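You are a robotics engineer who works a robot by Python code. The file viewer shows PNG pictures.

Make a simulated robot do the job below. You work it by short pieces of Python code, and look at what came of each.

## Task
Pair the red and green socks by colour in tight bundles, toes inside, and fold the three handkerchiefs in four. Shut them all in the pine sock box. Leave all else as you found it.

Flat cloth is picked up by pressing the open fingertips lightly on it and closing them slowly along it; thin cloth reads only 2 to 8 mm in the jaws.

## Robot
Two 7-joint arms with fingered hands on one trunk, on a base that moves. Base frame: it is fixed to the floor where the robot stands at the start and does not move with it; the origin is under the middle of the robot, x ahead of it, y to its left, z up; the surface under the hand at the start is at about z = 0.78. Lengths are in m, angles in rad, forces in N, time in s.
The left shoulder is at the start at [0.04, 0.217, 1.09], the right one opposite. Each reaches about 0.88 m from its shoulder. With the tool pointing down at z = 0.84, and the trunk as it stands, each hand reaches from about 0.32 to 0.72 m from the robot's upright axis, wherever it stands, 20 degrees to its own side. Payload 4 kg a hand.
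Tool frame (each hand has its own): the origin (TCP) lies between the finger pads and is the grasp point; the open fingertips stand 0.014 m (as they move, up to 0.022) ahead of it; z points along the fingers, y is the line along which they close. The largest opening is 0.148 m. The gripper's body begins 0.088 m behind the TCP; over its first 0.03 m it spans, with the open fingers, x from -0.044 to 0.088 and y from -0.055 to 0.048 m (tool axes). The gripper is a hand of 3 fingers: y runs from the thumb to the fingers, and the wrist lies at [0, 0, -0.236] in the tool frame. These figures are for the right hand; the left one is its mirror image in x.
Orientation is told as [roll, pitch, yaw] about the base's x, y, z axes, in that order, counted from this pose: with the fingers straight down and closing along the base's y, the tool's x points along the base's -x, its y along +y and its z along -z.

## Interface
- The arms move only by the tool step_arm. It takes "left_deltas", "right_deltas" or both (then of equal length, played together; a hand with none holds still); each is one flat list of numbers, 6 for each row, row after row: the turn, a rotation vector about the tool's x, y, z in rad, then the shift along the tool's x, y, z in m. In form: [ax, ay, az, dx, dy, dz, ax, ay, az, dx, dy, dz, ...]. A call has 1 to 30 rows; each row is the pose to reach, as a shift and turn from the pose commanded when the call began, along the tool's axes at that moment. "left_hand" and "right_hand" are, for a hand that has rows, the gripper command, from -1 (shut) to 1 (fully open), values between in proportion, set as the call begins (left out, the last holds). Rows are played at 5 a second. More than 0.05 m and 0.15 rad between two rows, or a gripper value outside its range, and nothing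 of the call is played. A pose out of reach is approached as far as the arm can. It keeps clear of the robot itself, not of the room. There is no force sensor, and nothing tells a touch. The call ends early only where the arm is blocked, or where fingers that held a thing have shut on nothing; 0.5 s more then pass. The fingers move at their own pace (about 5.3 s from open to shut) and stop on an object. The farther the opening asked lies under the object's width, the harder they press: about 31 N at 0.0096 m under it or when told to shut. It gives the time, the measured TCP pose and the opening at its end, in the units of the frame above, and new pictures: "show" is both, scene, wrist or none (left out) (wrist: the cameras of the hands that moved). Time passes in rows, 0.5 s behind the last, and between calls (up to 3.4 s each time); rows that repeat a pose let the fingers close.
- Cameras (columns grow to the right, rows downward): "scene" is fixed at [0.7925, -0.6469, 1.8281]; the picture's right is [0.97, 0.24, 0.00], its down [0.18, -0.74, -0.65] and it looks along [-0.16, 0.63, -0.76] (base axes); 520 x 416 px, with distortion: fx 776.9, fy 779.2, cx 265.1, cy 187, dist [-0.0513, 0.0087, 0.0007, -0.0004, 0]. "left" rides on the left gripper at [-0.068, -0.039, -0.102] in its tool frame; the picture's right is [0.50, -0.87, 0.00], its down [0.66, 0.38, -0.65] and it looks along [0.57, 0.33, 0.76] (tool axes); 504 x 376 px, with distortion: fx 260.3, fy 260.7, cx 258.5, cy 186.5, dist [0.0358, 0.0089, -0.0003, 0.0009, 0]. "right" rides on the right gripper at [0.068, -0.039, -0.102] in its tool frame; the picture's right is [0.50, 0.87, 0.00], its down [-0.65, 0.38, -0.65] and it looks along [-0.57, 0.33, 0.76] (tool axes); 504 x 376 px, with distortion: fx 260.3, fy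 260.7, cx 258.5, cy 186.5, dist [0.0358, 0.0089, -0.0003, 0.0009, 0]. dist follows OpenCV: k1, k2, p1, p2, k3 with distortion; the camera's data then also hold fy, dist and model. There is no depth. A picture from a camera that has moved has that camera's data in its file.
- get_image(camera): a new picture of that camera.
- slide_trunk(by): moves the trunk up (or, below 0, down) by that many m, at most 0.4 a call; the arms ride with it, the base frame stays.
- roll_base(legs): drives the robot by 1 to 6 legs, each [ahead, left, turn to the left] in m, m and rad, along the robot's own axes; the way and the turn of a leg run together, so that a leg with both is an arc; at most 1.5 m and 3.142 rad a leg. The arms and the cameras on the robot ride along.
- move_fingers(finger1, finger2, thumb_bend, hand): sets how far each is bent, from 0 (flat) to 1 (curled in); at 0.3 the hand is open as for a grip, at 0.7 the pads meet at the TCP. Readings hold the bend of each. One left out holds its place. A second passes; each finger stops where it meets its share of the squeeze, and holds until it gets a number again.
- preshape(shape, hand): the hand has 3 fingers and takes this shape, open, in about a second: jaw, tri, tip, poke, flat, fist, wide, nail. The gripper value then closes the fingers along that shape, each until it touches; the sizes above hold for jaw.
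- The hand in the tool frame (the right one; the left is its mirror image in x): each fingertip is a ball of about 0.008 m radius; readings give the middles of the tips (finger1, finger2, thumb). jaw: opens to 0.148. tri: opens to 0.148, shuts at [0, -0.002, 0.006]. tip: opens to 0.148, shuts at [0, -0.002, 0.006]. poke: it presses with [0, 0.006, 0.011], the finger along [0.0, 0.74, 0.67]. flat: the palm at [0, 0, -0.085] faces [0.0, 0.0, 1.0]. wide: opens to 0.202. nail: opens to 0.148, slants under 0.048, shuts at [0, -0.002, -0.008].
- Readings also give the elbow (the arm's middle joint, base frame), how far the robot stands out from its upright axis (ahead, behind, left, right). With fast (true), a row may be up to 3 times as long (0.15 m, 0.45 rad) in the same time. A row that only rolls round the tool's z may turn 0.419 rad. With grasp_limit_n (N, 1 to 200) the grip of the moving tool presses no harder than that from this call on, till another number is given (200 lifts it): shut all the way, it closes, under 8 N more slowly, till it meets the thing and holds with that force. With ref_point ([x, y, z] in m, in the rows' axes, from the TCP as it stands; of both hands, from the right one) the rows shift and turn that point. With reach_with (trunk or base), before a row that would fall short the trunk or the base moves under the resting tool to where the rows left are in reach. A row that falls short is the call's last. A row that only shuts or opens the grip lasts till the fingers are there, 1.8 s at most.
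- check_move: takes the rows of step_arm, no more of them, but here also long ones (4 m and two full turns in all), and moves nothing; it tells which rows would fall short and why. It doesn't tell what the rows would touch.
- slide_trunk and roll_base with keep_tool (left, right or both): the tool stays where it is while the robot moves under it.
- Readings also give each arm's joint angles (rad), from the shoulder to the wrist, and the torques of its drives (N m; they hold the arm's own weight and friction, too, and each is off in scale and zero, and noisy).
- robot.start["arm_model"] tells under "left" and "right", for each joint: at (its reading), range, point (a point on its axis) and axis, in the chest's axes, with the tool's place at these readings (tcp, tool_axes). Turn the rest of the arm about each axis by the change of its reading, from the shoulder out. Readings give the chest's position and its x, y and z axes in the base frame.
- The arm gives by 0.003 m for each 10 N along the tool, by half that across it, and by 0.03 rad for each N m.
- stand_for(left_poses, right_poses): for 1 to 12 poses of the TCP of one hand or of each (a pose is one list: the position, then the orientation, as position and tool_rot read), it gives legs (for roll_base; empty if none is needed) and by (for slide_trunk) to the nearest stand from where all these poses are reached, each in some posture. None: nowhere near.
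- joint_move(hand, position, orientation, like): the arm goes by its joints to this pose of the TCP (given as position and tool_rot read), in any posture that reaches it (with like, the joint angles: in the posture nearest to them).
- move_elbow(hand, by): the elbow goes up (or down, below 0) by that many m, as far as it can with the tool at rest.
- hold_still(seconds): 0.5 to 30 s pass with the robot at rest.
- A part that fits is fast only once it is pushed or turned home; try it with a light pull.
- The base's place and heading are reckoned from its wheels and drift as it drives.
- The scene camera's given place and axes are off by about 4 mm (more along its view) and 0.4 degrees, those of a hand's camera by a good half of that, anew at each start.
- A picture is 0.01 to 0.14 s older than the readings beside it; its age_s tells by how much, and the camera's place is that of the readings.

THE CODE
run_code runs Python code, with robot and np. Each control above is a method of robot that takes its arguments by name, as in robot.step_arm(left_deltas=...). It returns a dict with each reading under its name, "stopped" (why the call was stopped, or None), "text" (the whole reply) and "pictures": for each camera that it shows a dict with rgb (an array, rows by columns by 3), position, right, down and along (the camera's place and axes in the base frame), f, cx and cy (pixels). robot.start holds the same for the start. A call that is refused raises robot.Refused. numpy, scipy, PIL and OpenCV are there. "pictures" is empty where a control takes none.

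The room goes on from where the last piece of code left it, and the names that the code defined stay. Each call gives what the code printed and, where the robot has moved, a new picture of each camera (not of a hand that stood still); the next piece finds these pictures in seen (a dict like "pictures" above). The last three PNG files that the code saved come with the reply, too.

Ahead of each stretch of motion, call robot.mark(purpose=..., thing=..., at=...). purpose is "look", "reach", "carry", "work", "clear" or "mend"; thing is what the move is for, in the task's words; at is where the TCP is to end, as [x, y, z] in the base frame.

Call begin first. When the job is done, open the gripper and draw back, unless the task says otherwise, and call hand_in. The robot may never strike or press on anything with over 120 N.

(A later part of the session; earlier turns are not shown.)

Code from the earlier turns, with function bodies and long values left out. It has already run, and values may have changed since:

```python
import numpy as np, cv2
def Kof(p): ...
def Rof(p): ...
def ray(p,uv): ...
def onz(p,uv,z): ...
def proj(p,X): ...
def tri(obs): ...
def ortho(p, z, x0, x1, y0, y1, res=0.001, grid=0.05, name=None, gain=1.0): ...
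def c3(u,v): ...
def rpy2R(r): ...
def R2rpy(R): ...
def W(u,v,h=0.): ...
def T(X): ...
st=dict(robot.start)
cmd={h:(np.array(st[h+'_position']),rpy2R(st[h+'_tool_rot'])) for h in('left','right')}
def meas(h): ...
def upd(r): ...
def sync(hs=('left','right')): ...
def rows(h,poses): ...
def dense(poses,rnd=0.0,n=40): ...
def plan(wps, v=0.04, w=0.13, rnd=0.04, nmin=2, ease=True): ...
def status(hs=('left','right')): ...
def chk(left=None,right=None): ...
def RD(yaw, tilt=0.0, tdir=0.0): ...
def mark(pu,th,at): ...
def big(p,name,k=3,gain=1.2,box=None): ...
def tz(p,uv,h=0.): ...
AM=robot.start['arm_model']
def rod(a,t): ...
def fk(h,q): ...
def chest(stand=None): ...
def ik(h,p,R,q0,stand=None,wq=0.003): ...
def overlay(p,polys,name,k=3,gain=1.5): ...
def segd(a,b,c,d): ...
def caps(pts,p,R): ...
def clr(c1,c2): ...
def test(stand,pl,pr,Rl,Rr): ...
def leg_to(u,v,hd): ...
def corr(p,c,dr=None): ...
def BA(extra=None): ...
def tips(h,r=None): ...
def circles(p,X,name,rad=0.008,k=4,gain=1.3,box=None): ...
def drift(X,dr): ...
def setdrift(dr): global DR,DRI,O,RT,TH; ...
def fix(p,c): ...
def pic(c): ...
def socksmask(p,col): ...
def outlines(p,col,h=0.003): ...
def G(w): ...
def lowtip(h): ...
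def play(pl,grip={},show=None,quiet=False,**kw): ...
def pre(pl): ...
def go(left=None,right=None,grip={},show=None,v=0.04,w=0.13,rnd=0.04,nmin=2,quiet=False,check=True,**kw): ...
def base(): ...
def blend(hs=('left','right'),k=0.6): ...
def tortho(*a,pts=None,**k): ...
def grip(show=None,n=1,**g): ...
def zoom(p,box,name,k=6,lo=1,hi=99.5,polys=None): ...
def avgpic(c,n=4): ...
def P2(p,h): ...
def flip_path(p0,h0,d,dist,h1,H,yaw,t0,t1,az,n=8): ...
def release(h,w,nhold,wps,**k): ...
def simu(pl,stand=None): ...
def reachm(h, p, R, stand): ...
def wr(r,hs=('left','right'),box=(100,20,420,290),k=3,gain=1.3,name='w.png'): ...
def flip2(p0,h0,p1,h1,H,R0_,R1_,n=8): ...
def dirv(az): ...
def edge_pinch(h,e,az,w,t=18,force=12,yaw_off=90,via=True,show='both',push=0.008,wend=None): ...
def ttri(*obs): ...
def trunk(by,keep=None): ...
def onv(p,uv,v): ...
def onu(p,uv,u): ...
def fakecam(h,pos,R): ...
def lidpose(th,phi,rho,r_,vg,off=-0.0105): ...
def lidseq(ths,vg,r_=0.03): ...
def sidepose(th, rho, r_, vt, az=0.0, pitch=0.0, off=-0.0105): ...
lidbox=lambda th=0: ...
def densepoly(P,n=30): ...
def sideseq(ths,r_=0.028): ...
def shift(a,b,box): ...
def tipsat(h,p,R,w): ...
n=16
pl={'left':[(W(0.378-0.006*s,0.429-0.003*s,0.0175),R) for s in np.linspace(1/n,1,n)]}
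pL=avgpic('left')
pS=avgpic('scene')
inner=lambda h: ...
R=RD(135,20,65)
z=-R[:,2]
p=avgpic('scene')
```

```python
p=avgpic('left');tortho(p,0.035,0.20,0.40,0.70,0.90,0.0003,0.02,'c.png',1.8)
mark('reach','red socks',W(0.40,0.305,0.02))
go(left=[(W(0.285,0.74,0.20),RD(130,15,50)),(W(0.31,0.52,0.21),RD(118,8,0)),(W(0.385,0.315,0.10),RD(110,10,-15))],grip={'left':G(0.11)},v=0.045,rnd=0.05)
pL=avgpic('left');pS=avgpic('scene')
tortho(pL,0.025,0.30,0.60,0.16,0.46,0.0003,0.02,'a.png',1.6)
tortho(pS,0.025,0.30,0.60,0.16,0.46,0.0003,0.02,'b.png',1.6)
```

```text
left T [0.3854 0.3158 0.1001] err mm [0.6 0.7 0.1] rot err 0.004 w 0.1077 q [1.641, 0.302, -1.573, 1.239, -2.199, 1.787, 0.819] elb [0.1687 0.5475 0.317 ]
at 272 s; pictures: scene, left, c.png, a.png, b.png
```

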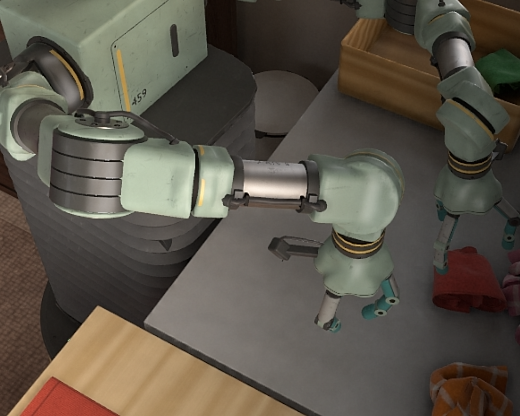

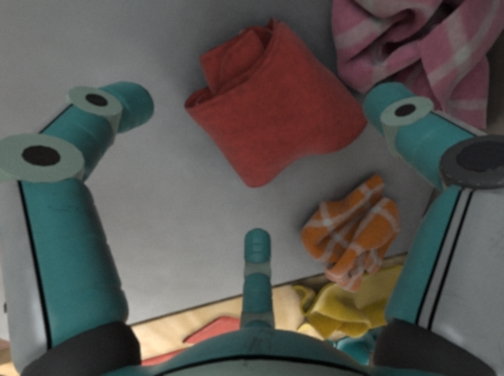

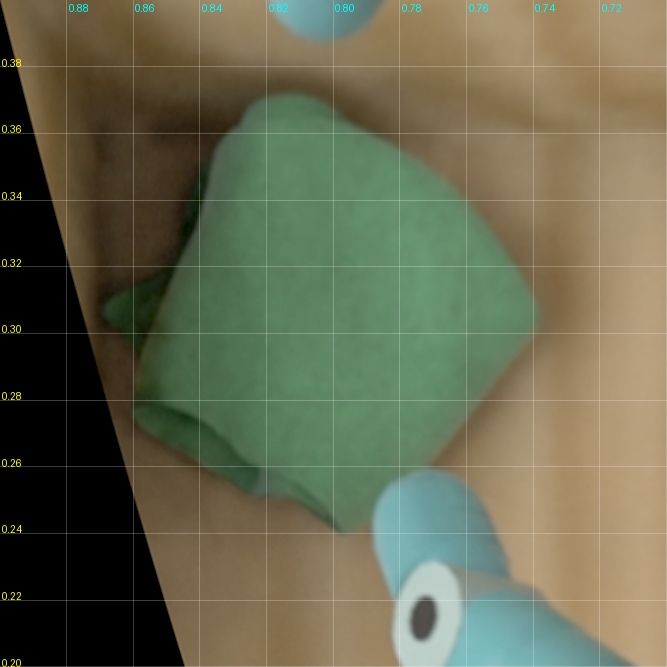

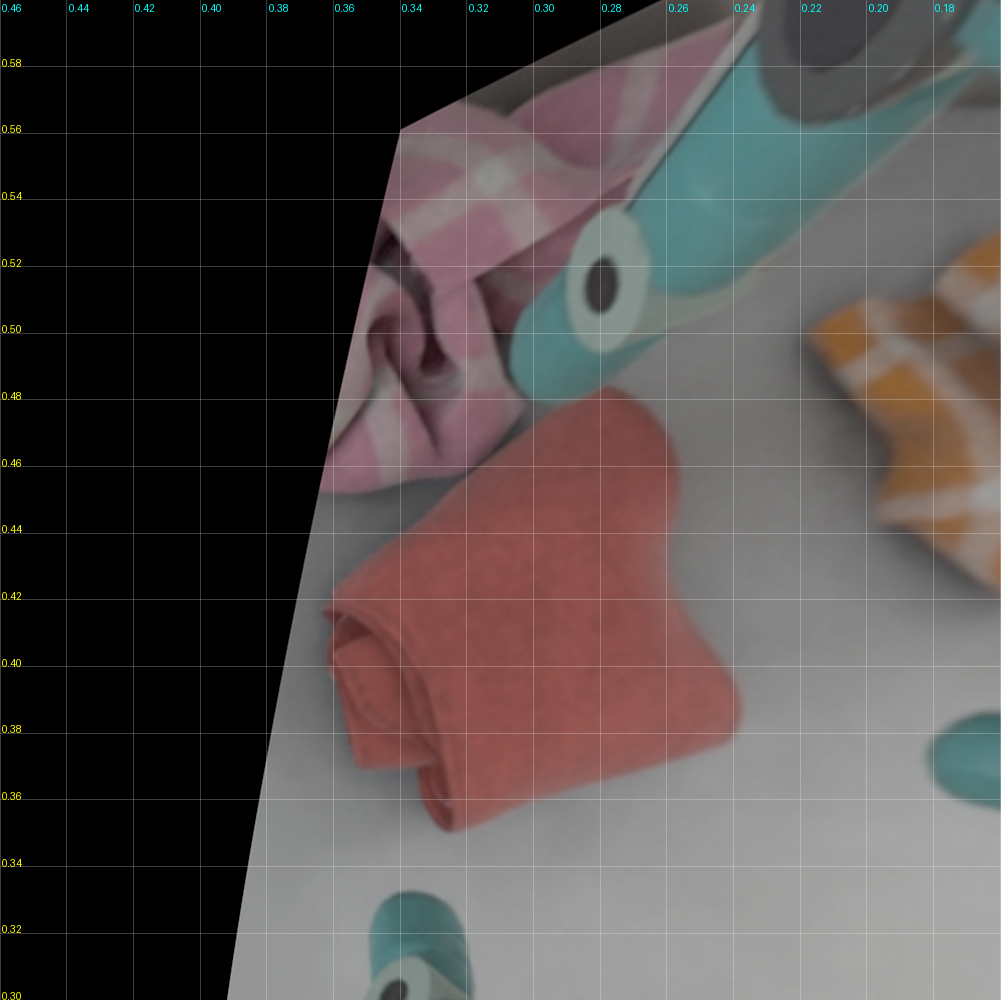

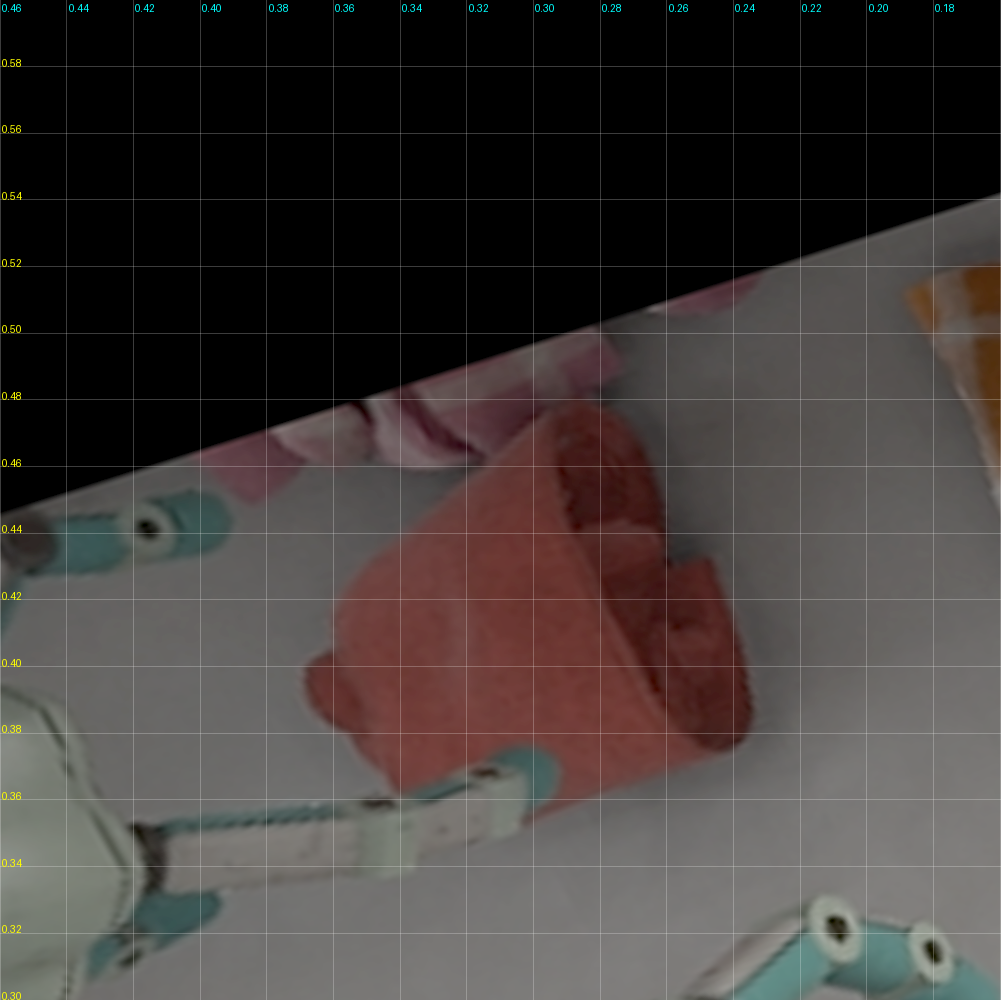

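```python
R=RD(118,2,-30)
c=np.array([0.3895,0.2935])
print(T(tipsat('left',P2(c,0.0175),R,0.11)), reachm('left',P2(c,0.0175),R,None))
go(left=[(P2(c,0.06),R),(P2(c,0.019),R)],v=0.018,w=0.06,rnd=0.02)
print(lowtip('left'))
p=pic('left');zoom(p,(0,0,504,376),'a.png',k=2)
n=16
pl={'left':[(P2(c+np.array([-0.010,-0.002])*s,0.019-0.0015*s),R) for s in np.linspace(1/n,1,n)]}
r=play(pl,grip={'left':G(0.014)},grasp_limit_n=10)
print(lowtip('left'),st['left_fingertips'])
p=avgpic('left');zoom(p,(80,0,440,300),'b.png',k=3)
p=avgpic('scene');zoom(p,(410,200,520,360),'c.png',k=6)
```

```text
[[0.3363 0.3268 0.0093]
 [0.3875 0.2304 0.0125]
 [0.4453 0.323  0.0127]] 0.02522554810164601
left T [0.3906 0.2935 0.0208] err mm [ 1.  -0.3  1.8] rot err 0.009 w 0.1077 q [1.517, 0.141, -1.599, 0.916, -2.157, 1.765, 0.801] elb [0.1718 0.4891 0.272 ]
[0.0041 0.008  0.0084]
left T [0.3812 0.2918 0.0196] err mm [ 1.7 -0.2  2.1] rot err 0.009 w 0.0257 q [1.513, 0.164, -1.597, 0.986, -2.166, 1.766, 0.85] elb [0.1725 0.4976 0.271 ]
[0.0062 0.0072 0.0072] [[-0.0123, 0.0059, 0.0048], [0.0107, 0.005, 0.0047], [0.0006, -0.0235, 0.005]]
at 281 s; pictures: scene, left, a.png, b.png, c.png
```

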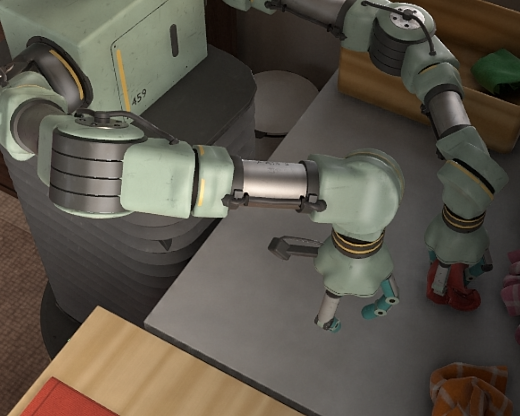

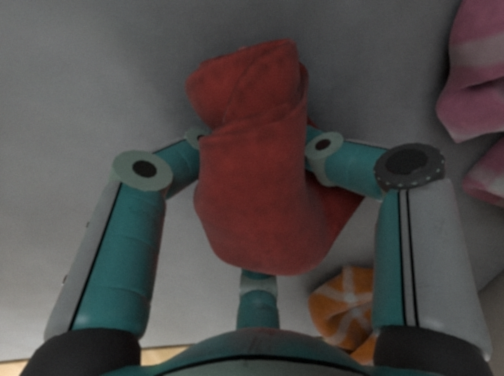

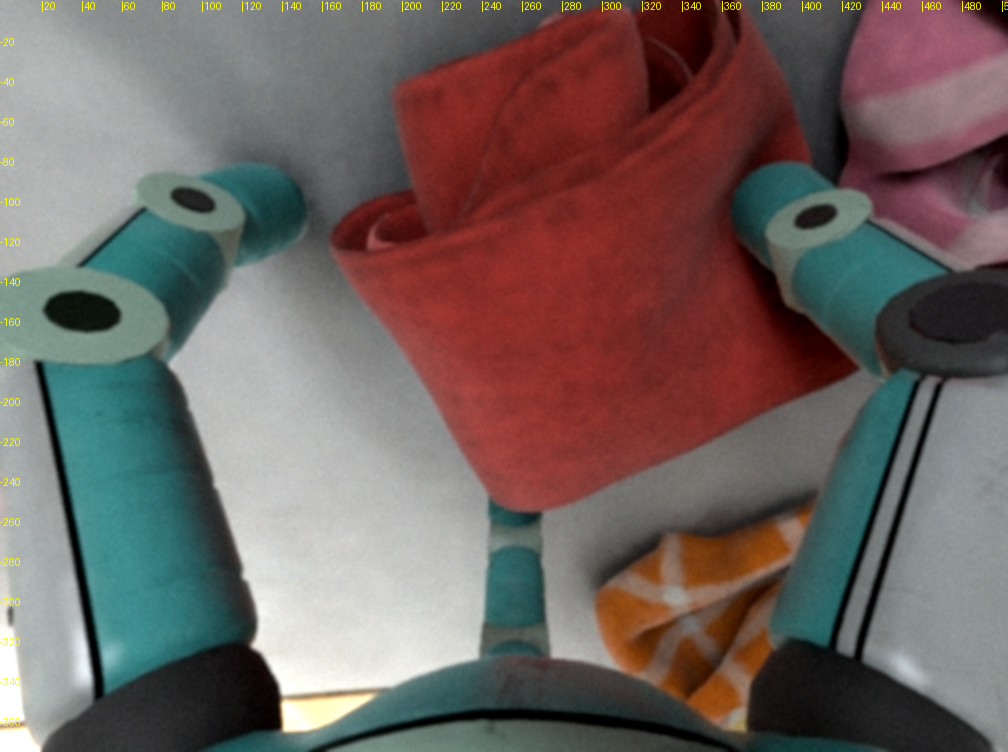

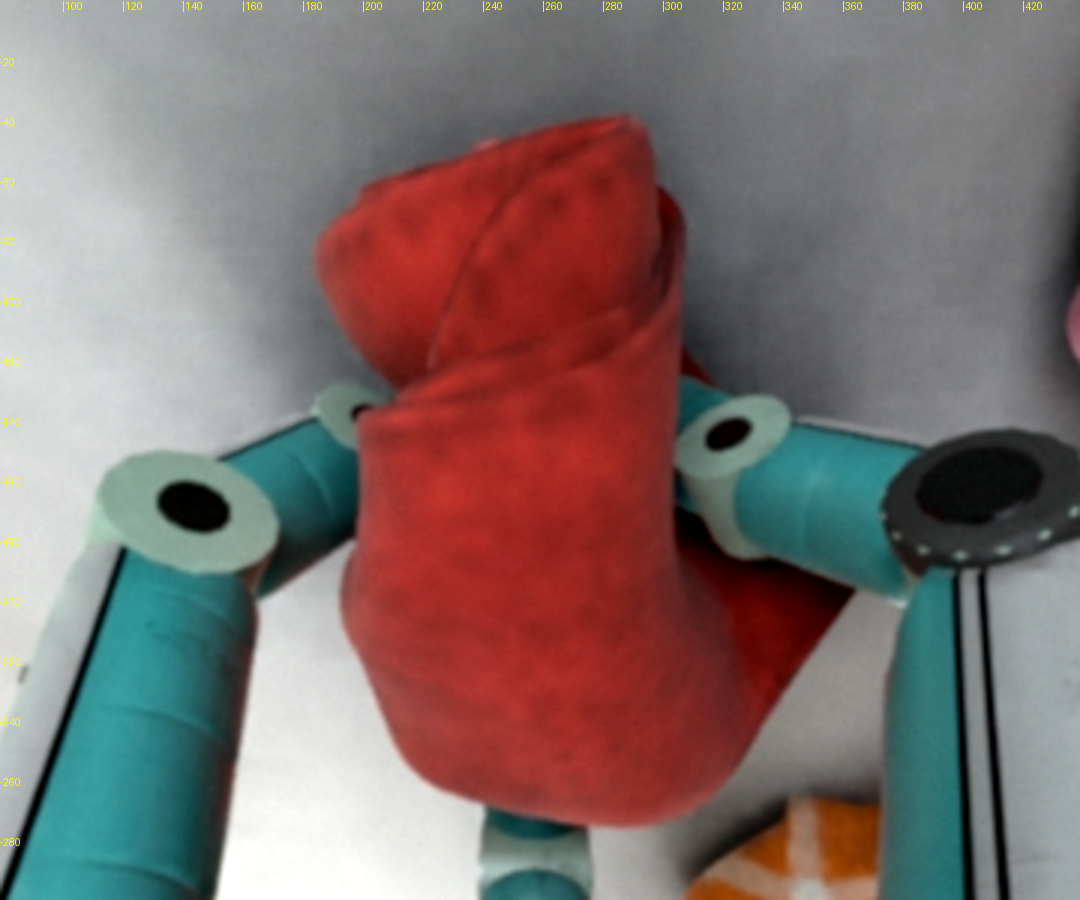

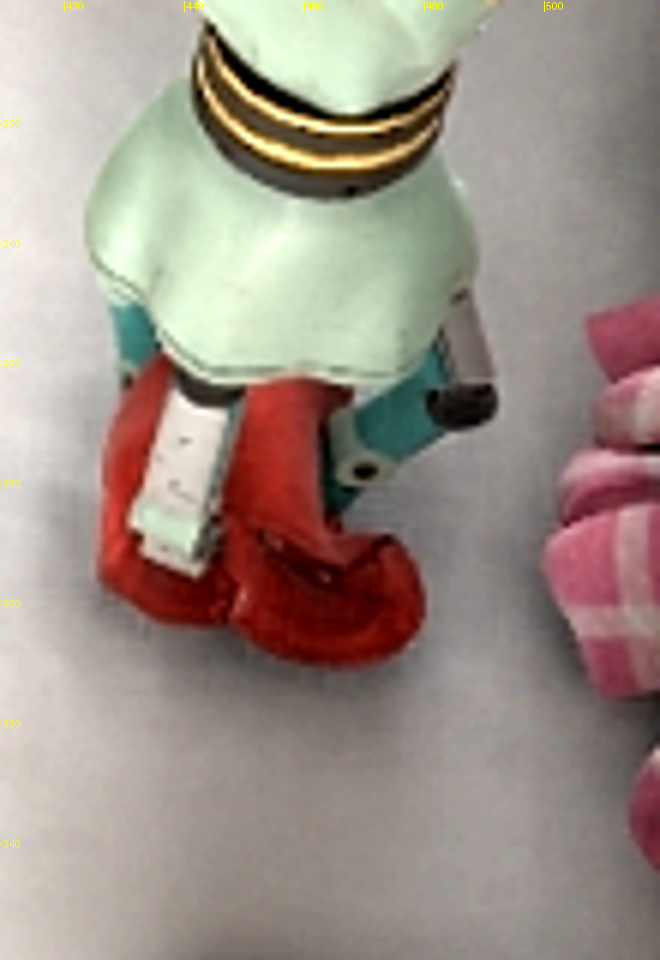

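```python
p=avgpic('scene');pr=pic('right');P,Rr=meas('right')
d=np.array([0.068,-0.039,0]);d/=np.linalg.norm(d)
polys=[[P+Rr@(d*r_+[0,0,z]) for r_ in(0.04,0.14)] for z in(-0.102,-0.122,-0.142)]+[[P+Rr@(d*r_+[0,0,z]) for z in(-0.08,-0.16)] for r_ in(0.078,0.10,0.12)]
zoom(p,(250,200,410,340),'a.png',k=7,polys=polys)
qL=np.array(st['left_joint angles'])
for p_,R_ in[((0.312,0.69,0.033),RD(35,22,-10)),((0.26,0.70,0.2),RD(35,22,-10))]:
    q,e,pts=ik('left',W(*p_),R_,qL);print(round(e,4),np.round(q,2),np.round(T(pts),3))
```

```text
0.0001 [ 1.56  1.26 -1.69  1.72 -2.1   1.28 -0.72] [[-0.199  0.426  0.293]
 [-0.193  0.496  0.293]
 [-0.151  0.597  0.293]
 [-0.026  0.822  0.288]
 [ 0.065  0.802  0.276]
 [ 0.225  0.705  0.252]
 [ 0.245  0.702  0.201]]
0.0001 [ 1.91  1.35 -1.56  1.83 -2.14  1.85 -0.98] [[-0.199  0.426  0.293]
 [-0.193  0.496  0.293]
 [-0.162  0.601  0.301]
 [-0.062  0.837  0.33 ]
 [ 0.023  0.815  0.361]
 [ 0.173  0.715  0.419]
 [ 0.193  0.712  0.368]]
at 281 s; pictures: a.png
```

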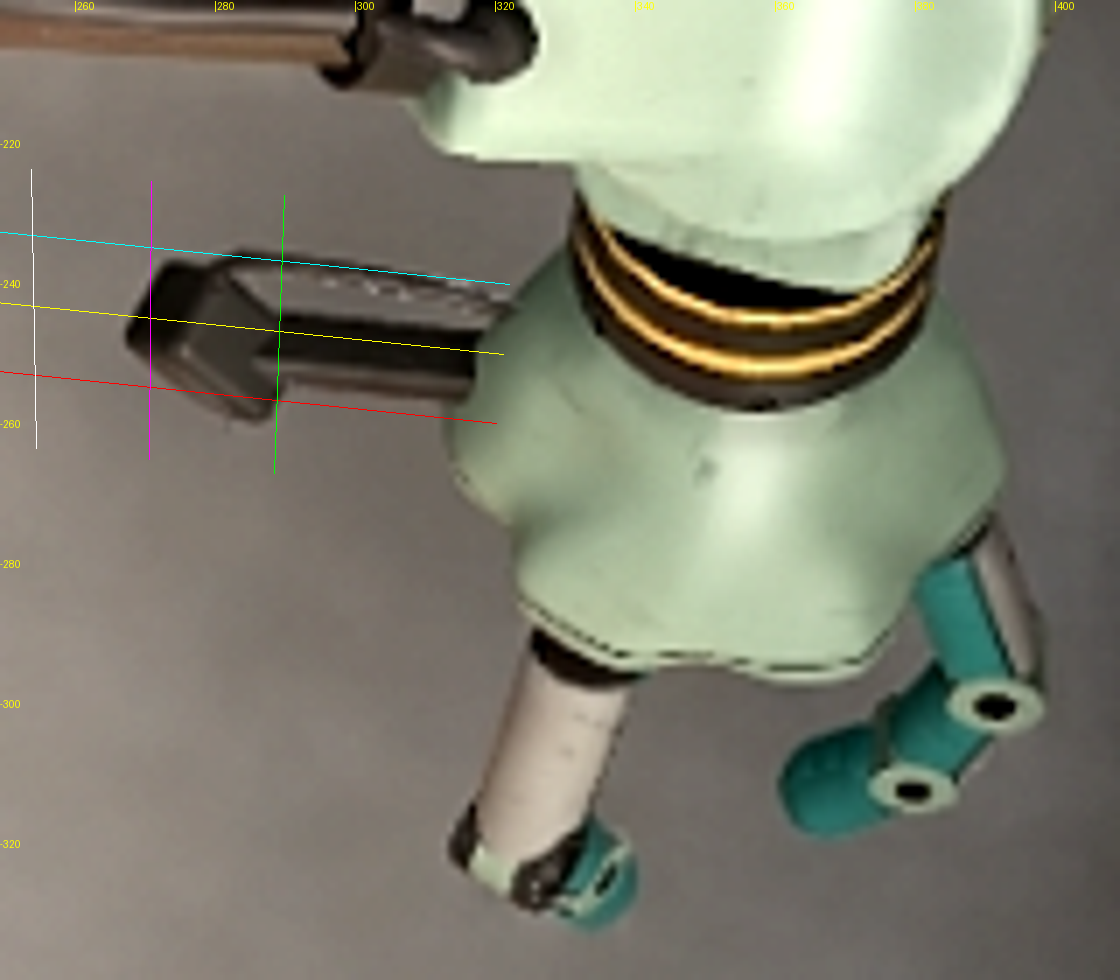

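```python
mark('carry','red socks',W(0.315,0.69,0.033))
R=RD(35,22,-10)
go(left=[(W(0.372,0.30,0.12),RD(116,4,-20)),(W(0.30,0.50,0.215),RD(75,12,-10)),(W(0.262,0.70,0.20),R)],v=0.04,rnd=0.05)
print(st['left_fingertips'])
p=avgpic('left');zoom(p,(0,0,504,376),'a.png',k=2,polys=[inner(0.01),inner(0.12)])
p=avgpic('scene');zoom(p,(400,0,520,140),'b.png',k=6)
```

```text
left T [0.2621 0.7001 0.1998] err mm [ 0.1  0.1 -0.2] rot err 0.005 w 0.0248 q [2.056, 1.358, -1.74, 1.854, -2.098, 1.778, -0.93] elb [-0.0681  0.8388  0.337 ]
[[-0.01, 0.0078, 0.0044], [0.0107, 0.0031, 0.0047], [0.0, -0.023, 0.0051]]
at 286 s; pictures: scene, left, a.png, b.png
```

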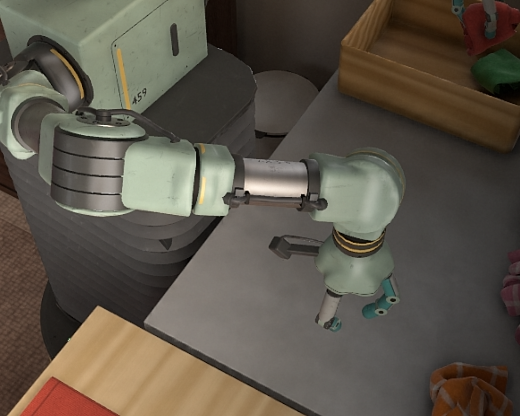

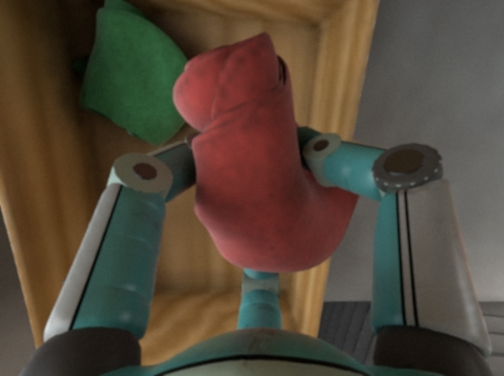

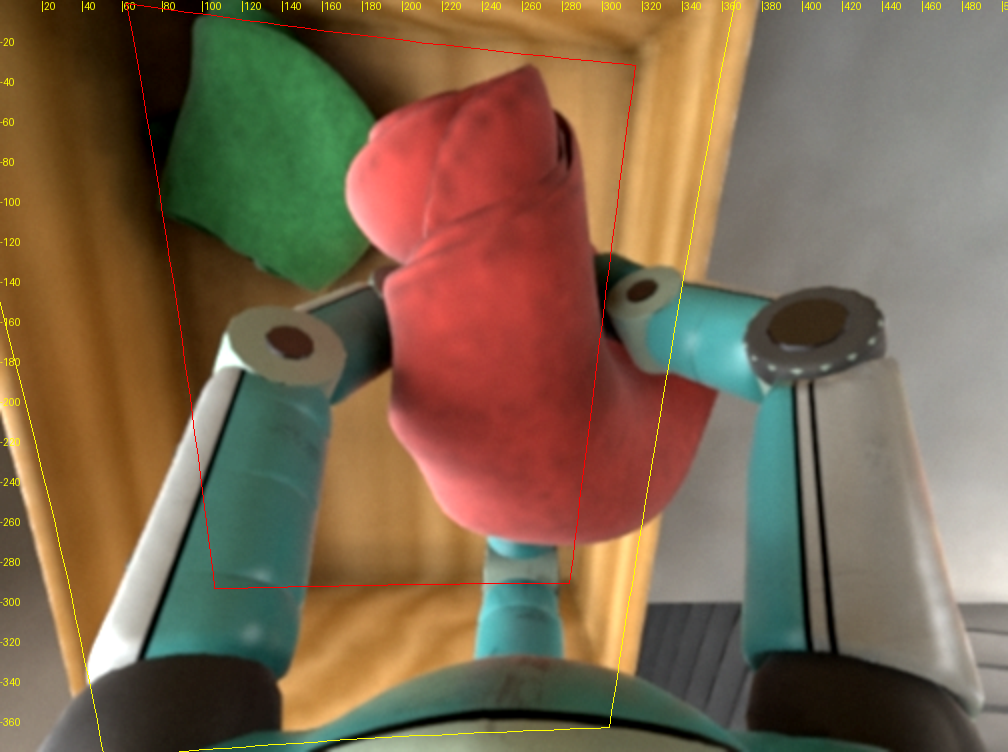

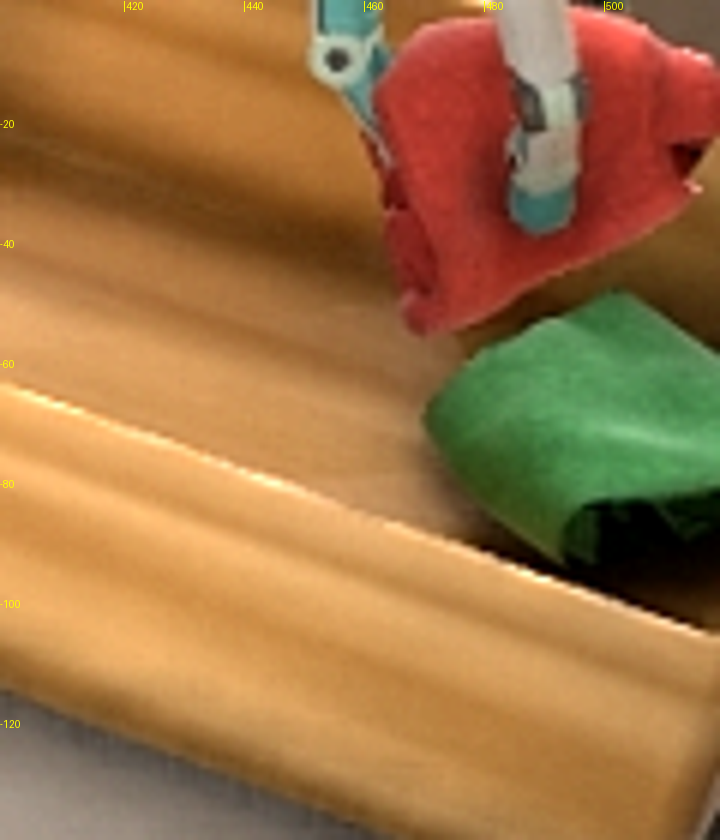

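```python
go(left=[(W(0.292,0.705,0.085),R),(W(0.308,0.690,0.034),R)],v=0.022,w=0.06,rnd=0.03)
print(lowtip('left'))
p=pic('left');zoom(p,(0,0,504,376),'a.png',k=2,polys=[inner(0.01),inner(0.12)])
mark('clear','red socks',W(0.27,0.70,0.17))
z=-R[:,2]
us=[0.309,0.311,0.315,0.319,0.322,0.322,0.320,0.317,0.314]
vs=np.linspace(0.690,0.692,9)
pl1=[(W(a,b,0.034+0.002*i/8),R) for i,(a,b) in enumerate(zip(us,vs))]
c0=cmd['left'];cmd['left']=pl1[-1]
pl2=plan({'left':[(pl1[-1][0]+0.05*z,R),(pl1[-1][0]+0.14*z,R)]},v=0.018,w=0.09,rnd=0.02)['left'];cmd['left']=c0
pl={'left':pl1+pl2};assert pre(pl)
play(pl,grip={'left':G(0.075)})
p=avgpic('left');tortho(p,0.035,0.20,0.40,0.61,0.89,0.0003,0.02,'b.png',1.8)
p=avgpic('scene');zoom(p,(320,0,520,170),'c.png',k=5,polys=[inner(0.01),inner(0.12)])
```

```text
left T [0.3081 0.6898 0.0342] err mm [ 0.1 -0.2  0.2] rot err 0.004 w 0.0248 q [1.667, 1.272, -1.838, 1.763, -2.086, 1.218, -0.665] elb [-0.0311  0.8254  0.2991]
[0.0227 0.0182 0.0276]
left T [0.262  0.7014 0.1651] err mm [-0.3  0.4 -0.7] rot err 0.003 w 0.0755 q [1.946, 1.386, -1.721, 1.885, -2.101, 1.677, -0.881] elb [-0.0733  0.8424  0.325 ]
at 294 s; pictures: scene, left, a.png, b.png, c.png
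```

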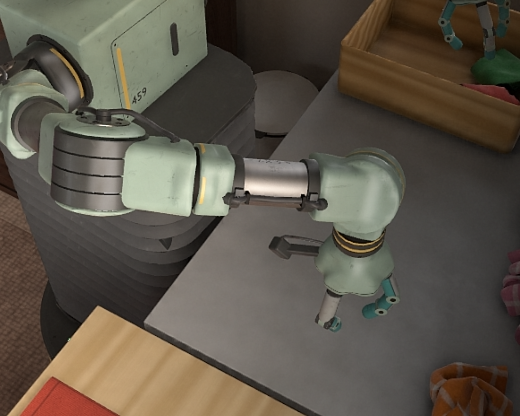

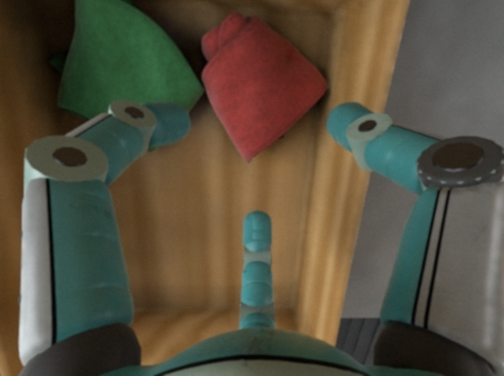

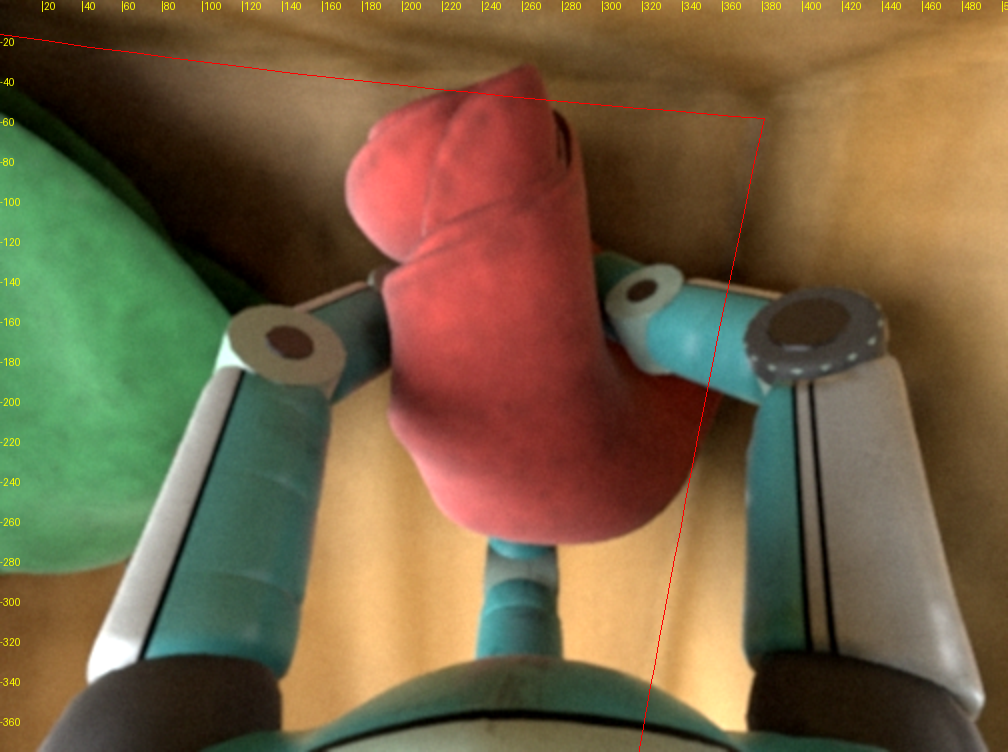

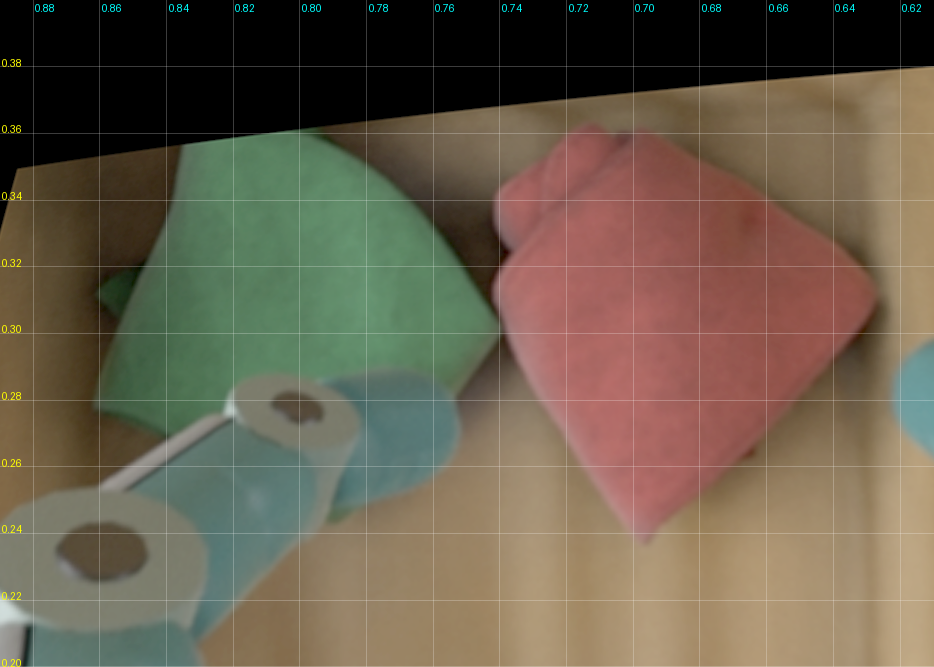

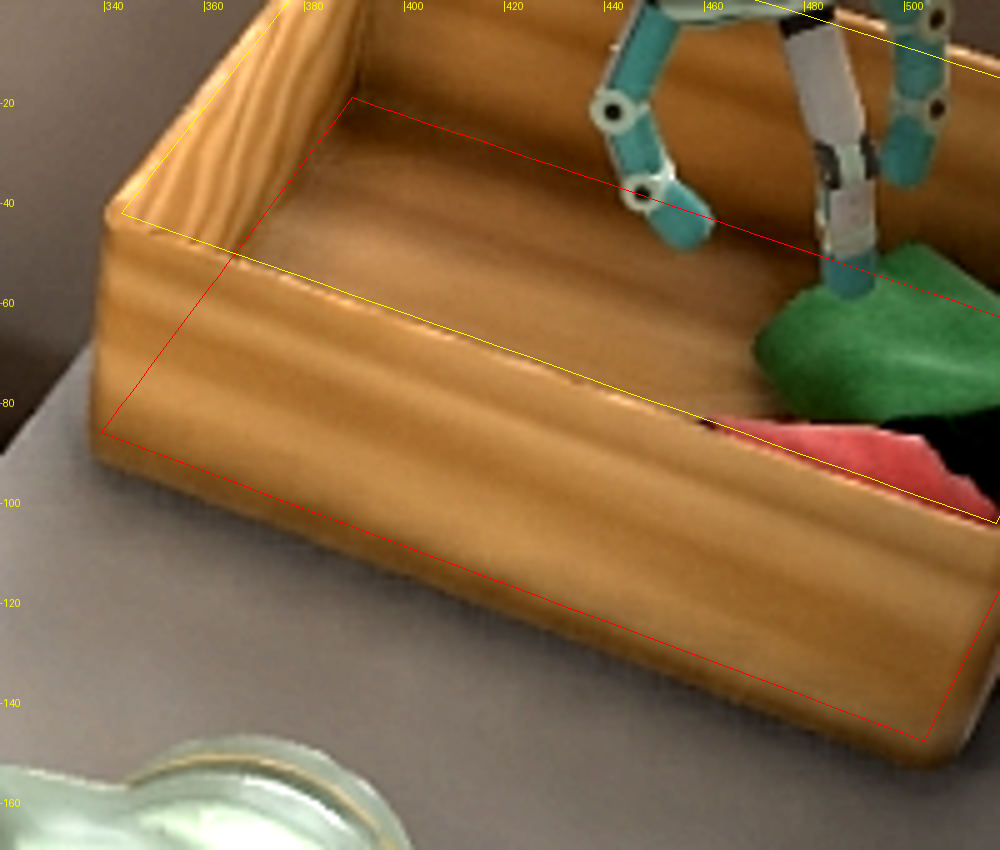

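```python
pS=avgpic('scene');zoom(pS,(415,340,520,416),'a.png',k=12)
pR=avgpic('right');zoom(pR,(150,160,300,260),'b.png',k=9)
zoom(pL,(280,150,430,300),'c.png',k=8)
```

```text
at 294 s; pictures: a.png, b.png, c.png
```

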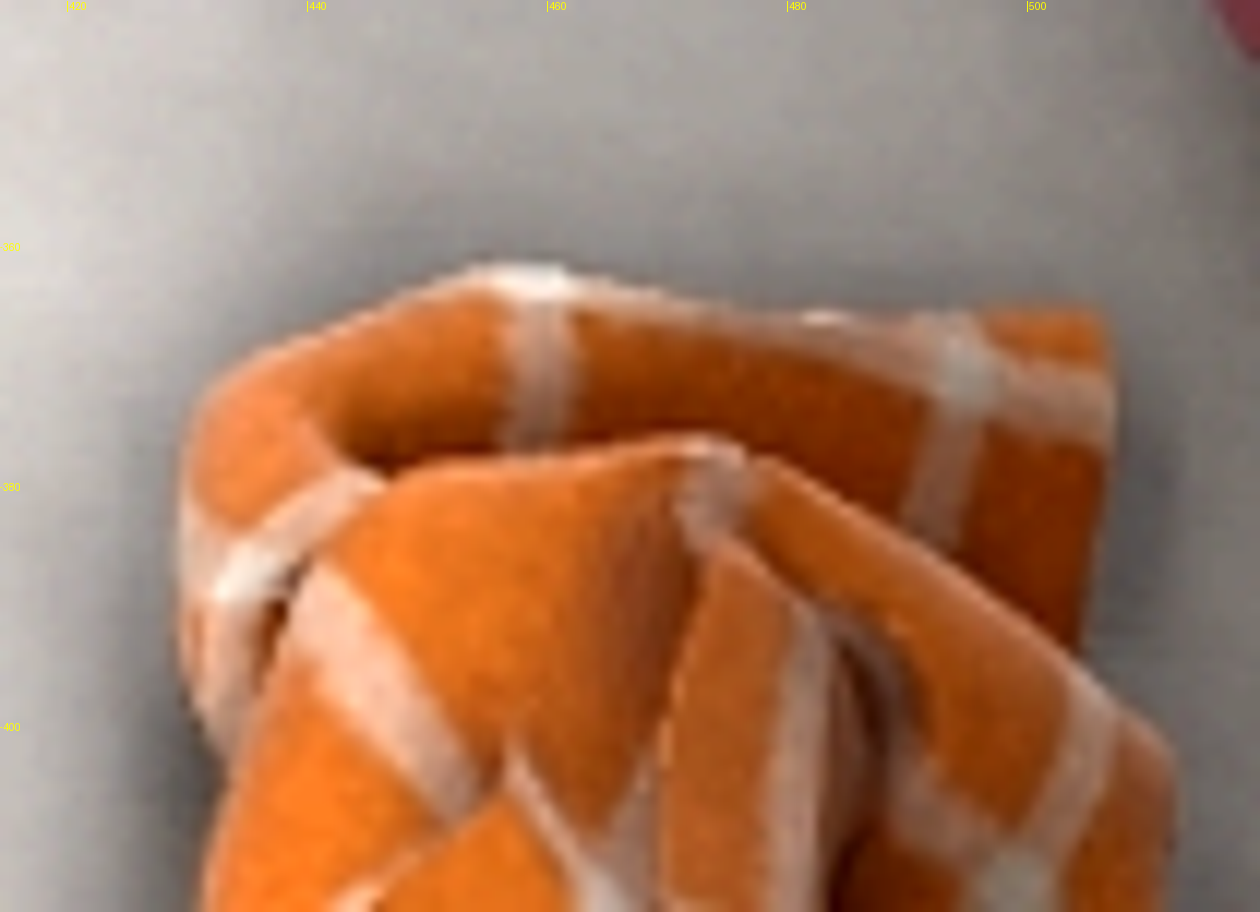

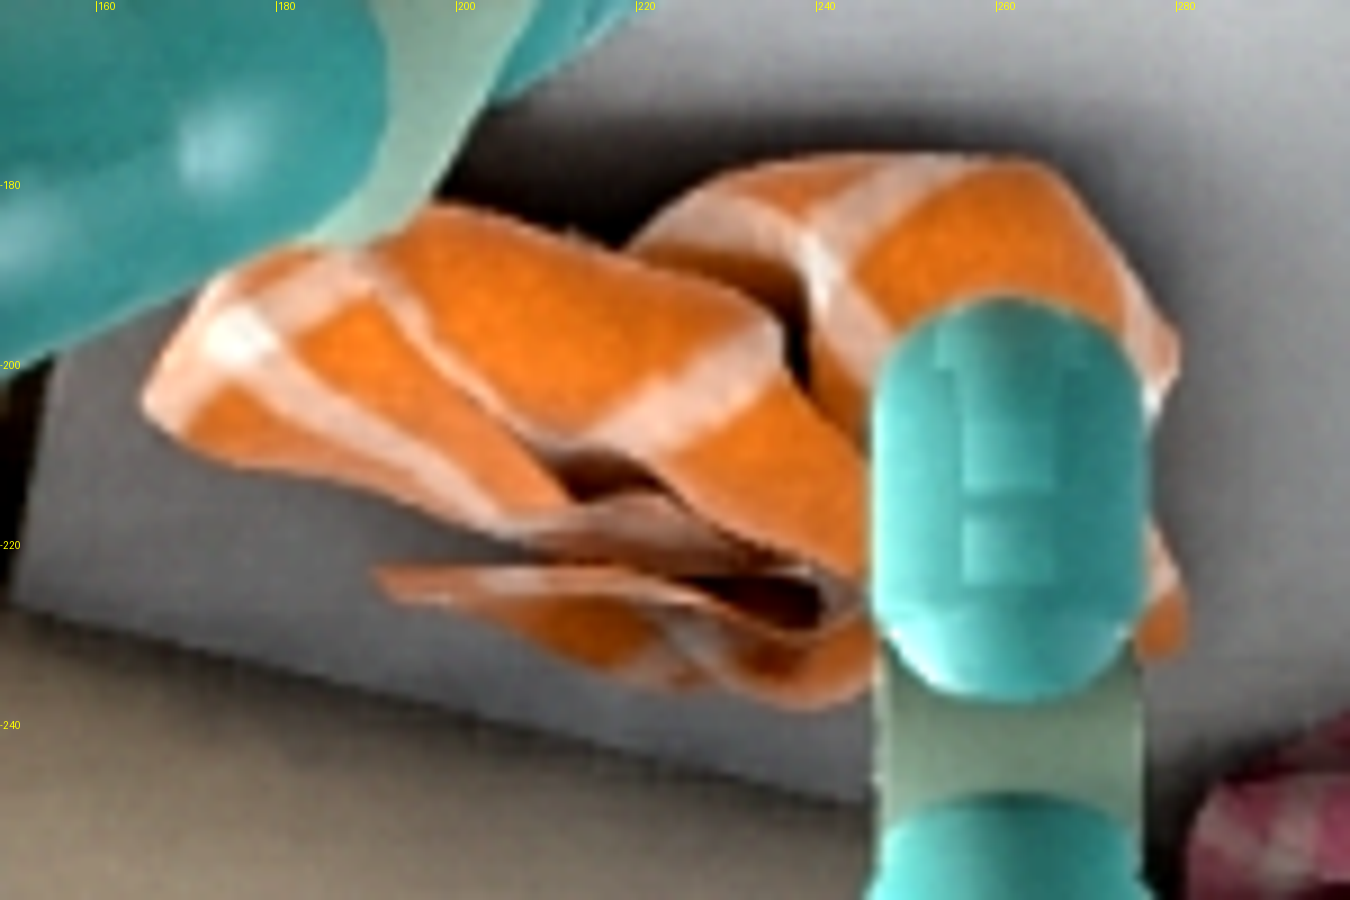

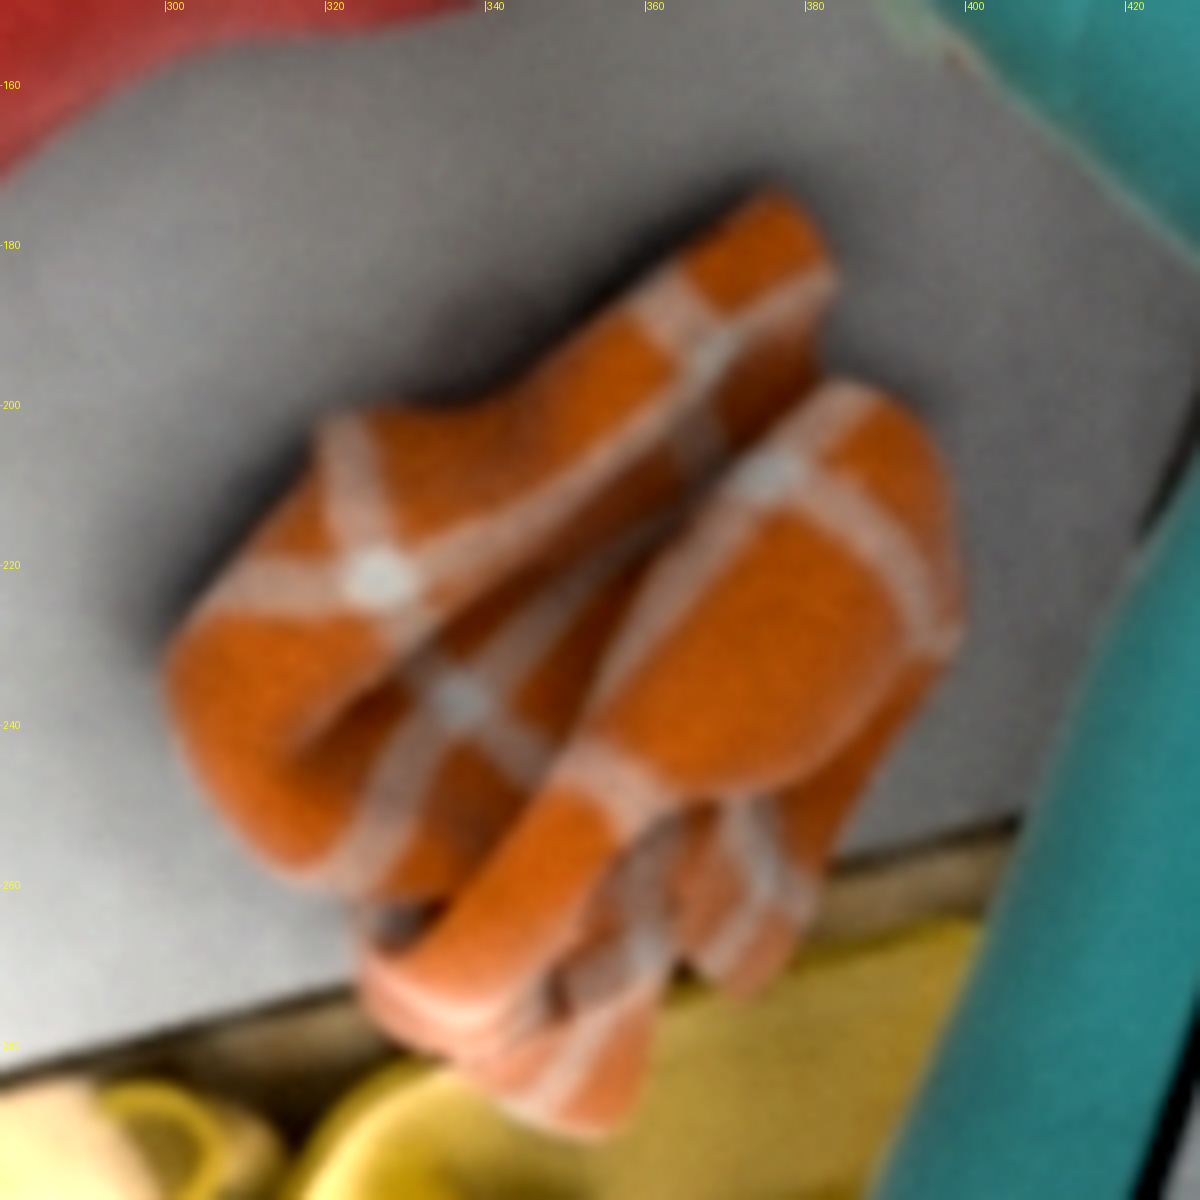

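```python
print('cross1',ttri((pS,(495,370.5)),(pL,(367.5,193.5))))
print('corner1',ttri((pS,(506,365)),(pL,(377,173))))
print('cross2',ttri((pS,(458,362.5)),(pL,(326.5,221.5))))
print('corner2',ttri((pR,(191,222.5)),(pL,(372,274))))
print('tip3',ttri((pR,(165,204)),(pL,(353,291))))
print(AM['right']['range'])
qR=np.array(st['right_joint angles'])
for t in (28,32,36):
  for yaw in(100,60,0):
    R=RD(yaw,t,10);p_=W(0.50,0.18,0.02);q,e,pts=ik('right',p_,R,qR);print(t,yaw,round(reachm('right',p_,R,None),3),round(e,4),np.round(q,2))
```

```text
[0.501  0.1797 0.0149] [array([0.1, 0. ]), array([-0.1,  0. ])]
cross1 [0.501  0.1797 0.0149]
[0.5124 0.2002 0.0082] [array([-0., -0.]), array([ 0., -0.])]
corner1 [0.5124 0.2002 0.0082]
[0.4504 0.1605 0.0236] [array([1.1, 0.2]), array([-1.4,  0.4])]
cross2 [0.4504 0.1605 0.0236]
[0.5056 0.0563 0.0451] [array([-0.,  0.]), array([-0., -0.])]
corner2 [0.5056 0.0563 0.0451]
[0.4831 0.0182 0.0448] [array([ 0.1, -0.2]), array([0.2, 0.1])]
tip3 [0.4831 0.0182 0.0448]
[[-1.15192, 2.96706], [-0.40143, 2.56563], [-2.56563, 2.56563], [0.03491, 2.51327], [-2.86234, 2.86234], [-2.86234, 2.86234], [-3.00197, 3.00197]]
28 100 0.004 0.0004 [ 1.61  0.   -2.12  0.63 -1.54  0.97  0.13]
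28 60 0.004 0.0003 [ 1.61 -0.   -2.12  0.63 -1.53  0.97  0.83]
28 0 0.004 0.0001 [ 1.61 -0.   -2.13  0.62 -1.52  0.96  1.87]
32 100 0.017 0.0003 [ 1.64  0.05 -2.15  0.79 -1.61  0.84  0.33]
32 60 0.017 0.0002 [ 1.64  0.05 -2.15  0.79 -1.62  0.84  1.03]
32 0 0.017 0.0001 [ 1.63  0.06 -2.13  0.79 -1.63  0.85  2.07]
36 100 0.03 0.0002 [ 1.67  0.08 -2.21  0.91 -1.7   0.71  0.54]
36 60 0.03 0.0001 [ 1.66  0.09 -2.19  0.91 -1.72  0.73  1.23]
36 0 0.03 0.0001 [ 1.64  0.1  -2.13  0.91 -1.79  0.77  2.27]
at 294 s; pictures: none, as the robot has not moved
```

```python
R=RD(100,29,10)
mark('reach','orange handkerchief',W(0.503,0.185,0.02))
go(right=[(W(0.462,0.178,0.095),R)],grip={'right':G(0.04)},v=0.04)
pR=avgpic('right');zoom(pR,(100,0,420,260),'a.png',k=4,polys=[[W(0.5124,0.2002,0.0082)],[W(0.501,0.1797,0.0149)],[W(0.5056,0.0563,0.0451)]])
tortho(pR,0.015,0.40,0.58,0.04,0.26,0.0002,0.02,'b.png',1.4)
```

```text
right T [0.4626 0.1787 0.0942] err mm [ 0.7  0.5 -0.8] rot err 0.006 w 0.0377 q [1.822, 0.162, -2.114, 1.098, -1.707, 0.988, 0.45] elb [0.124  0.0034 0.369 ]
at 298 s; pictures: scene, right, a.png, b.png
```

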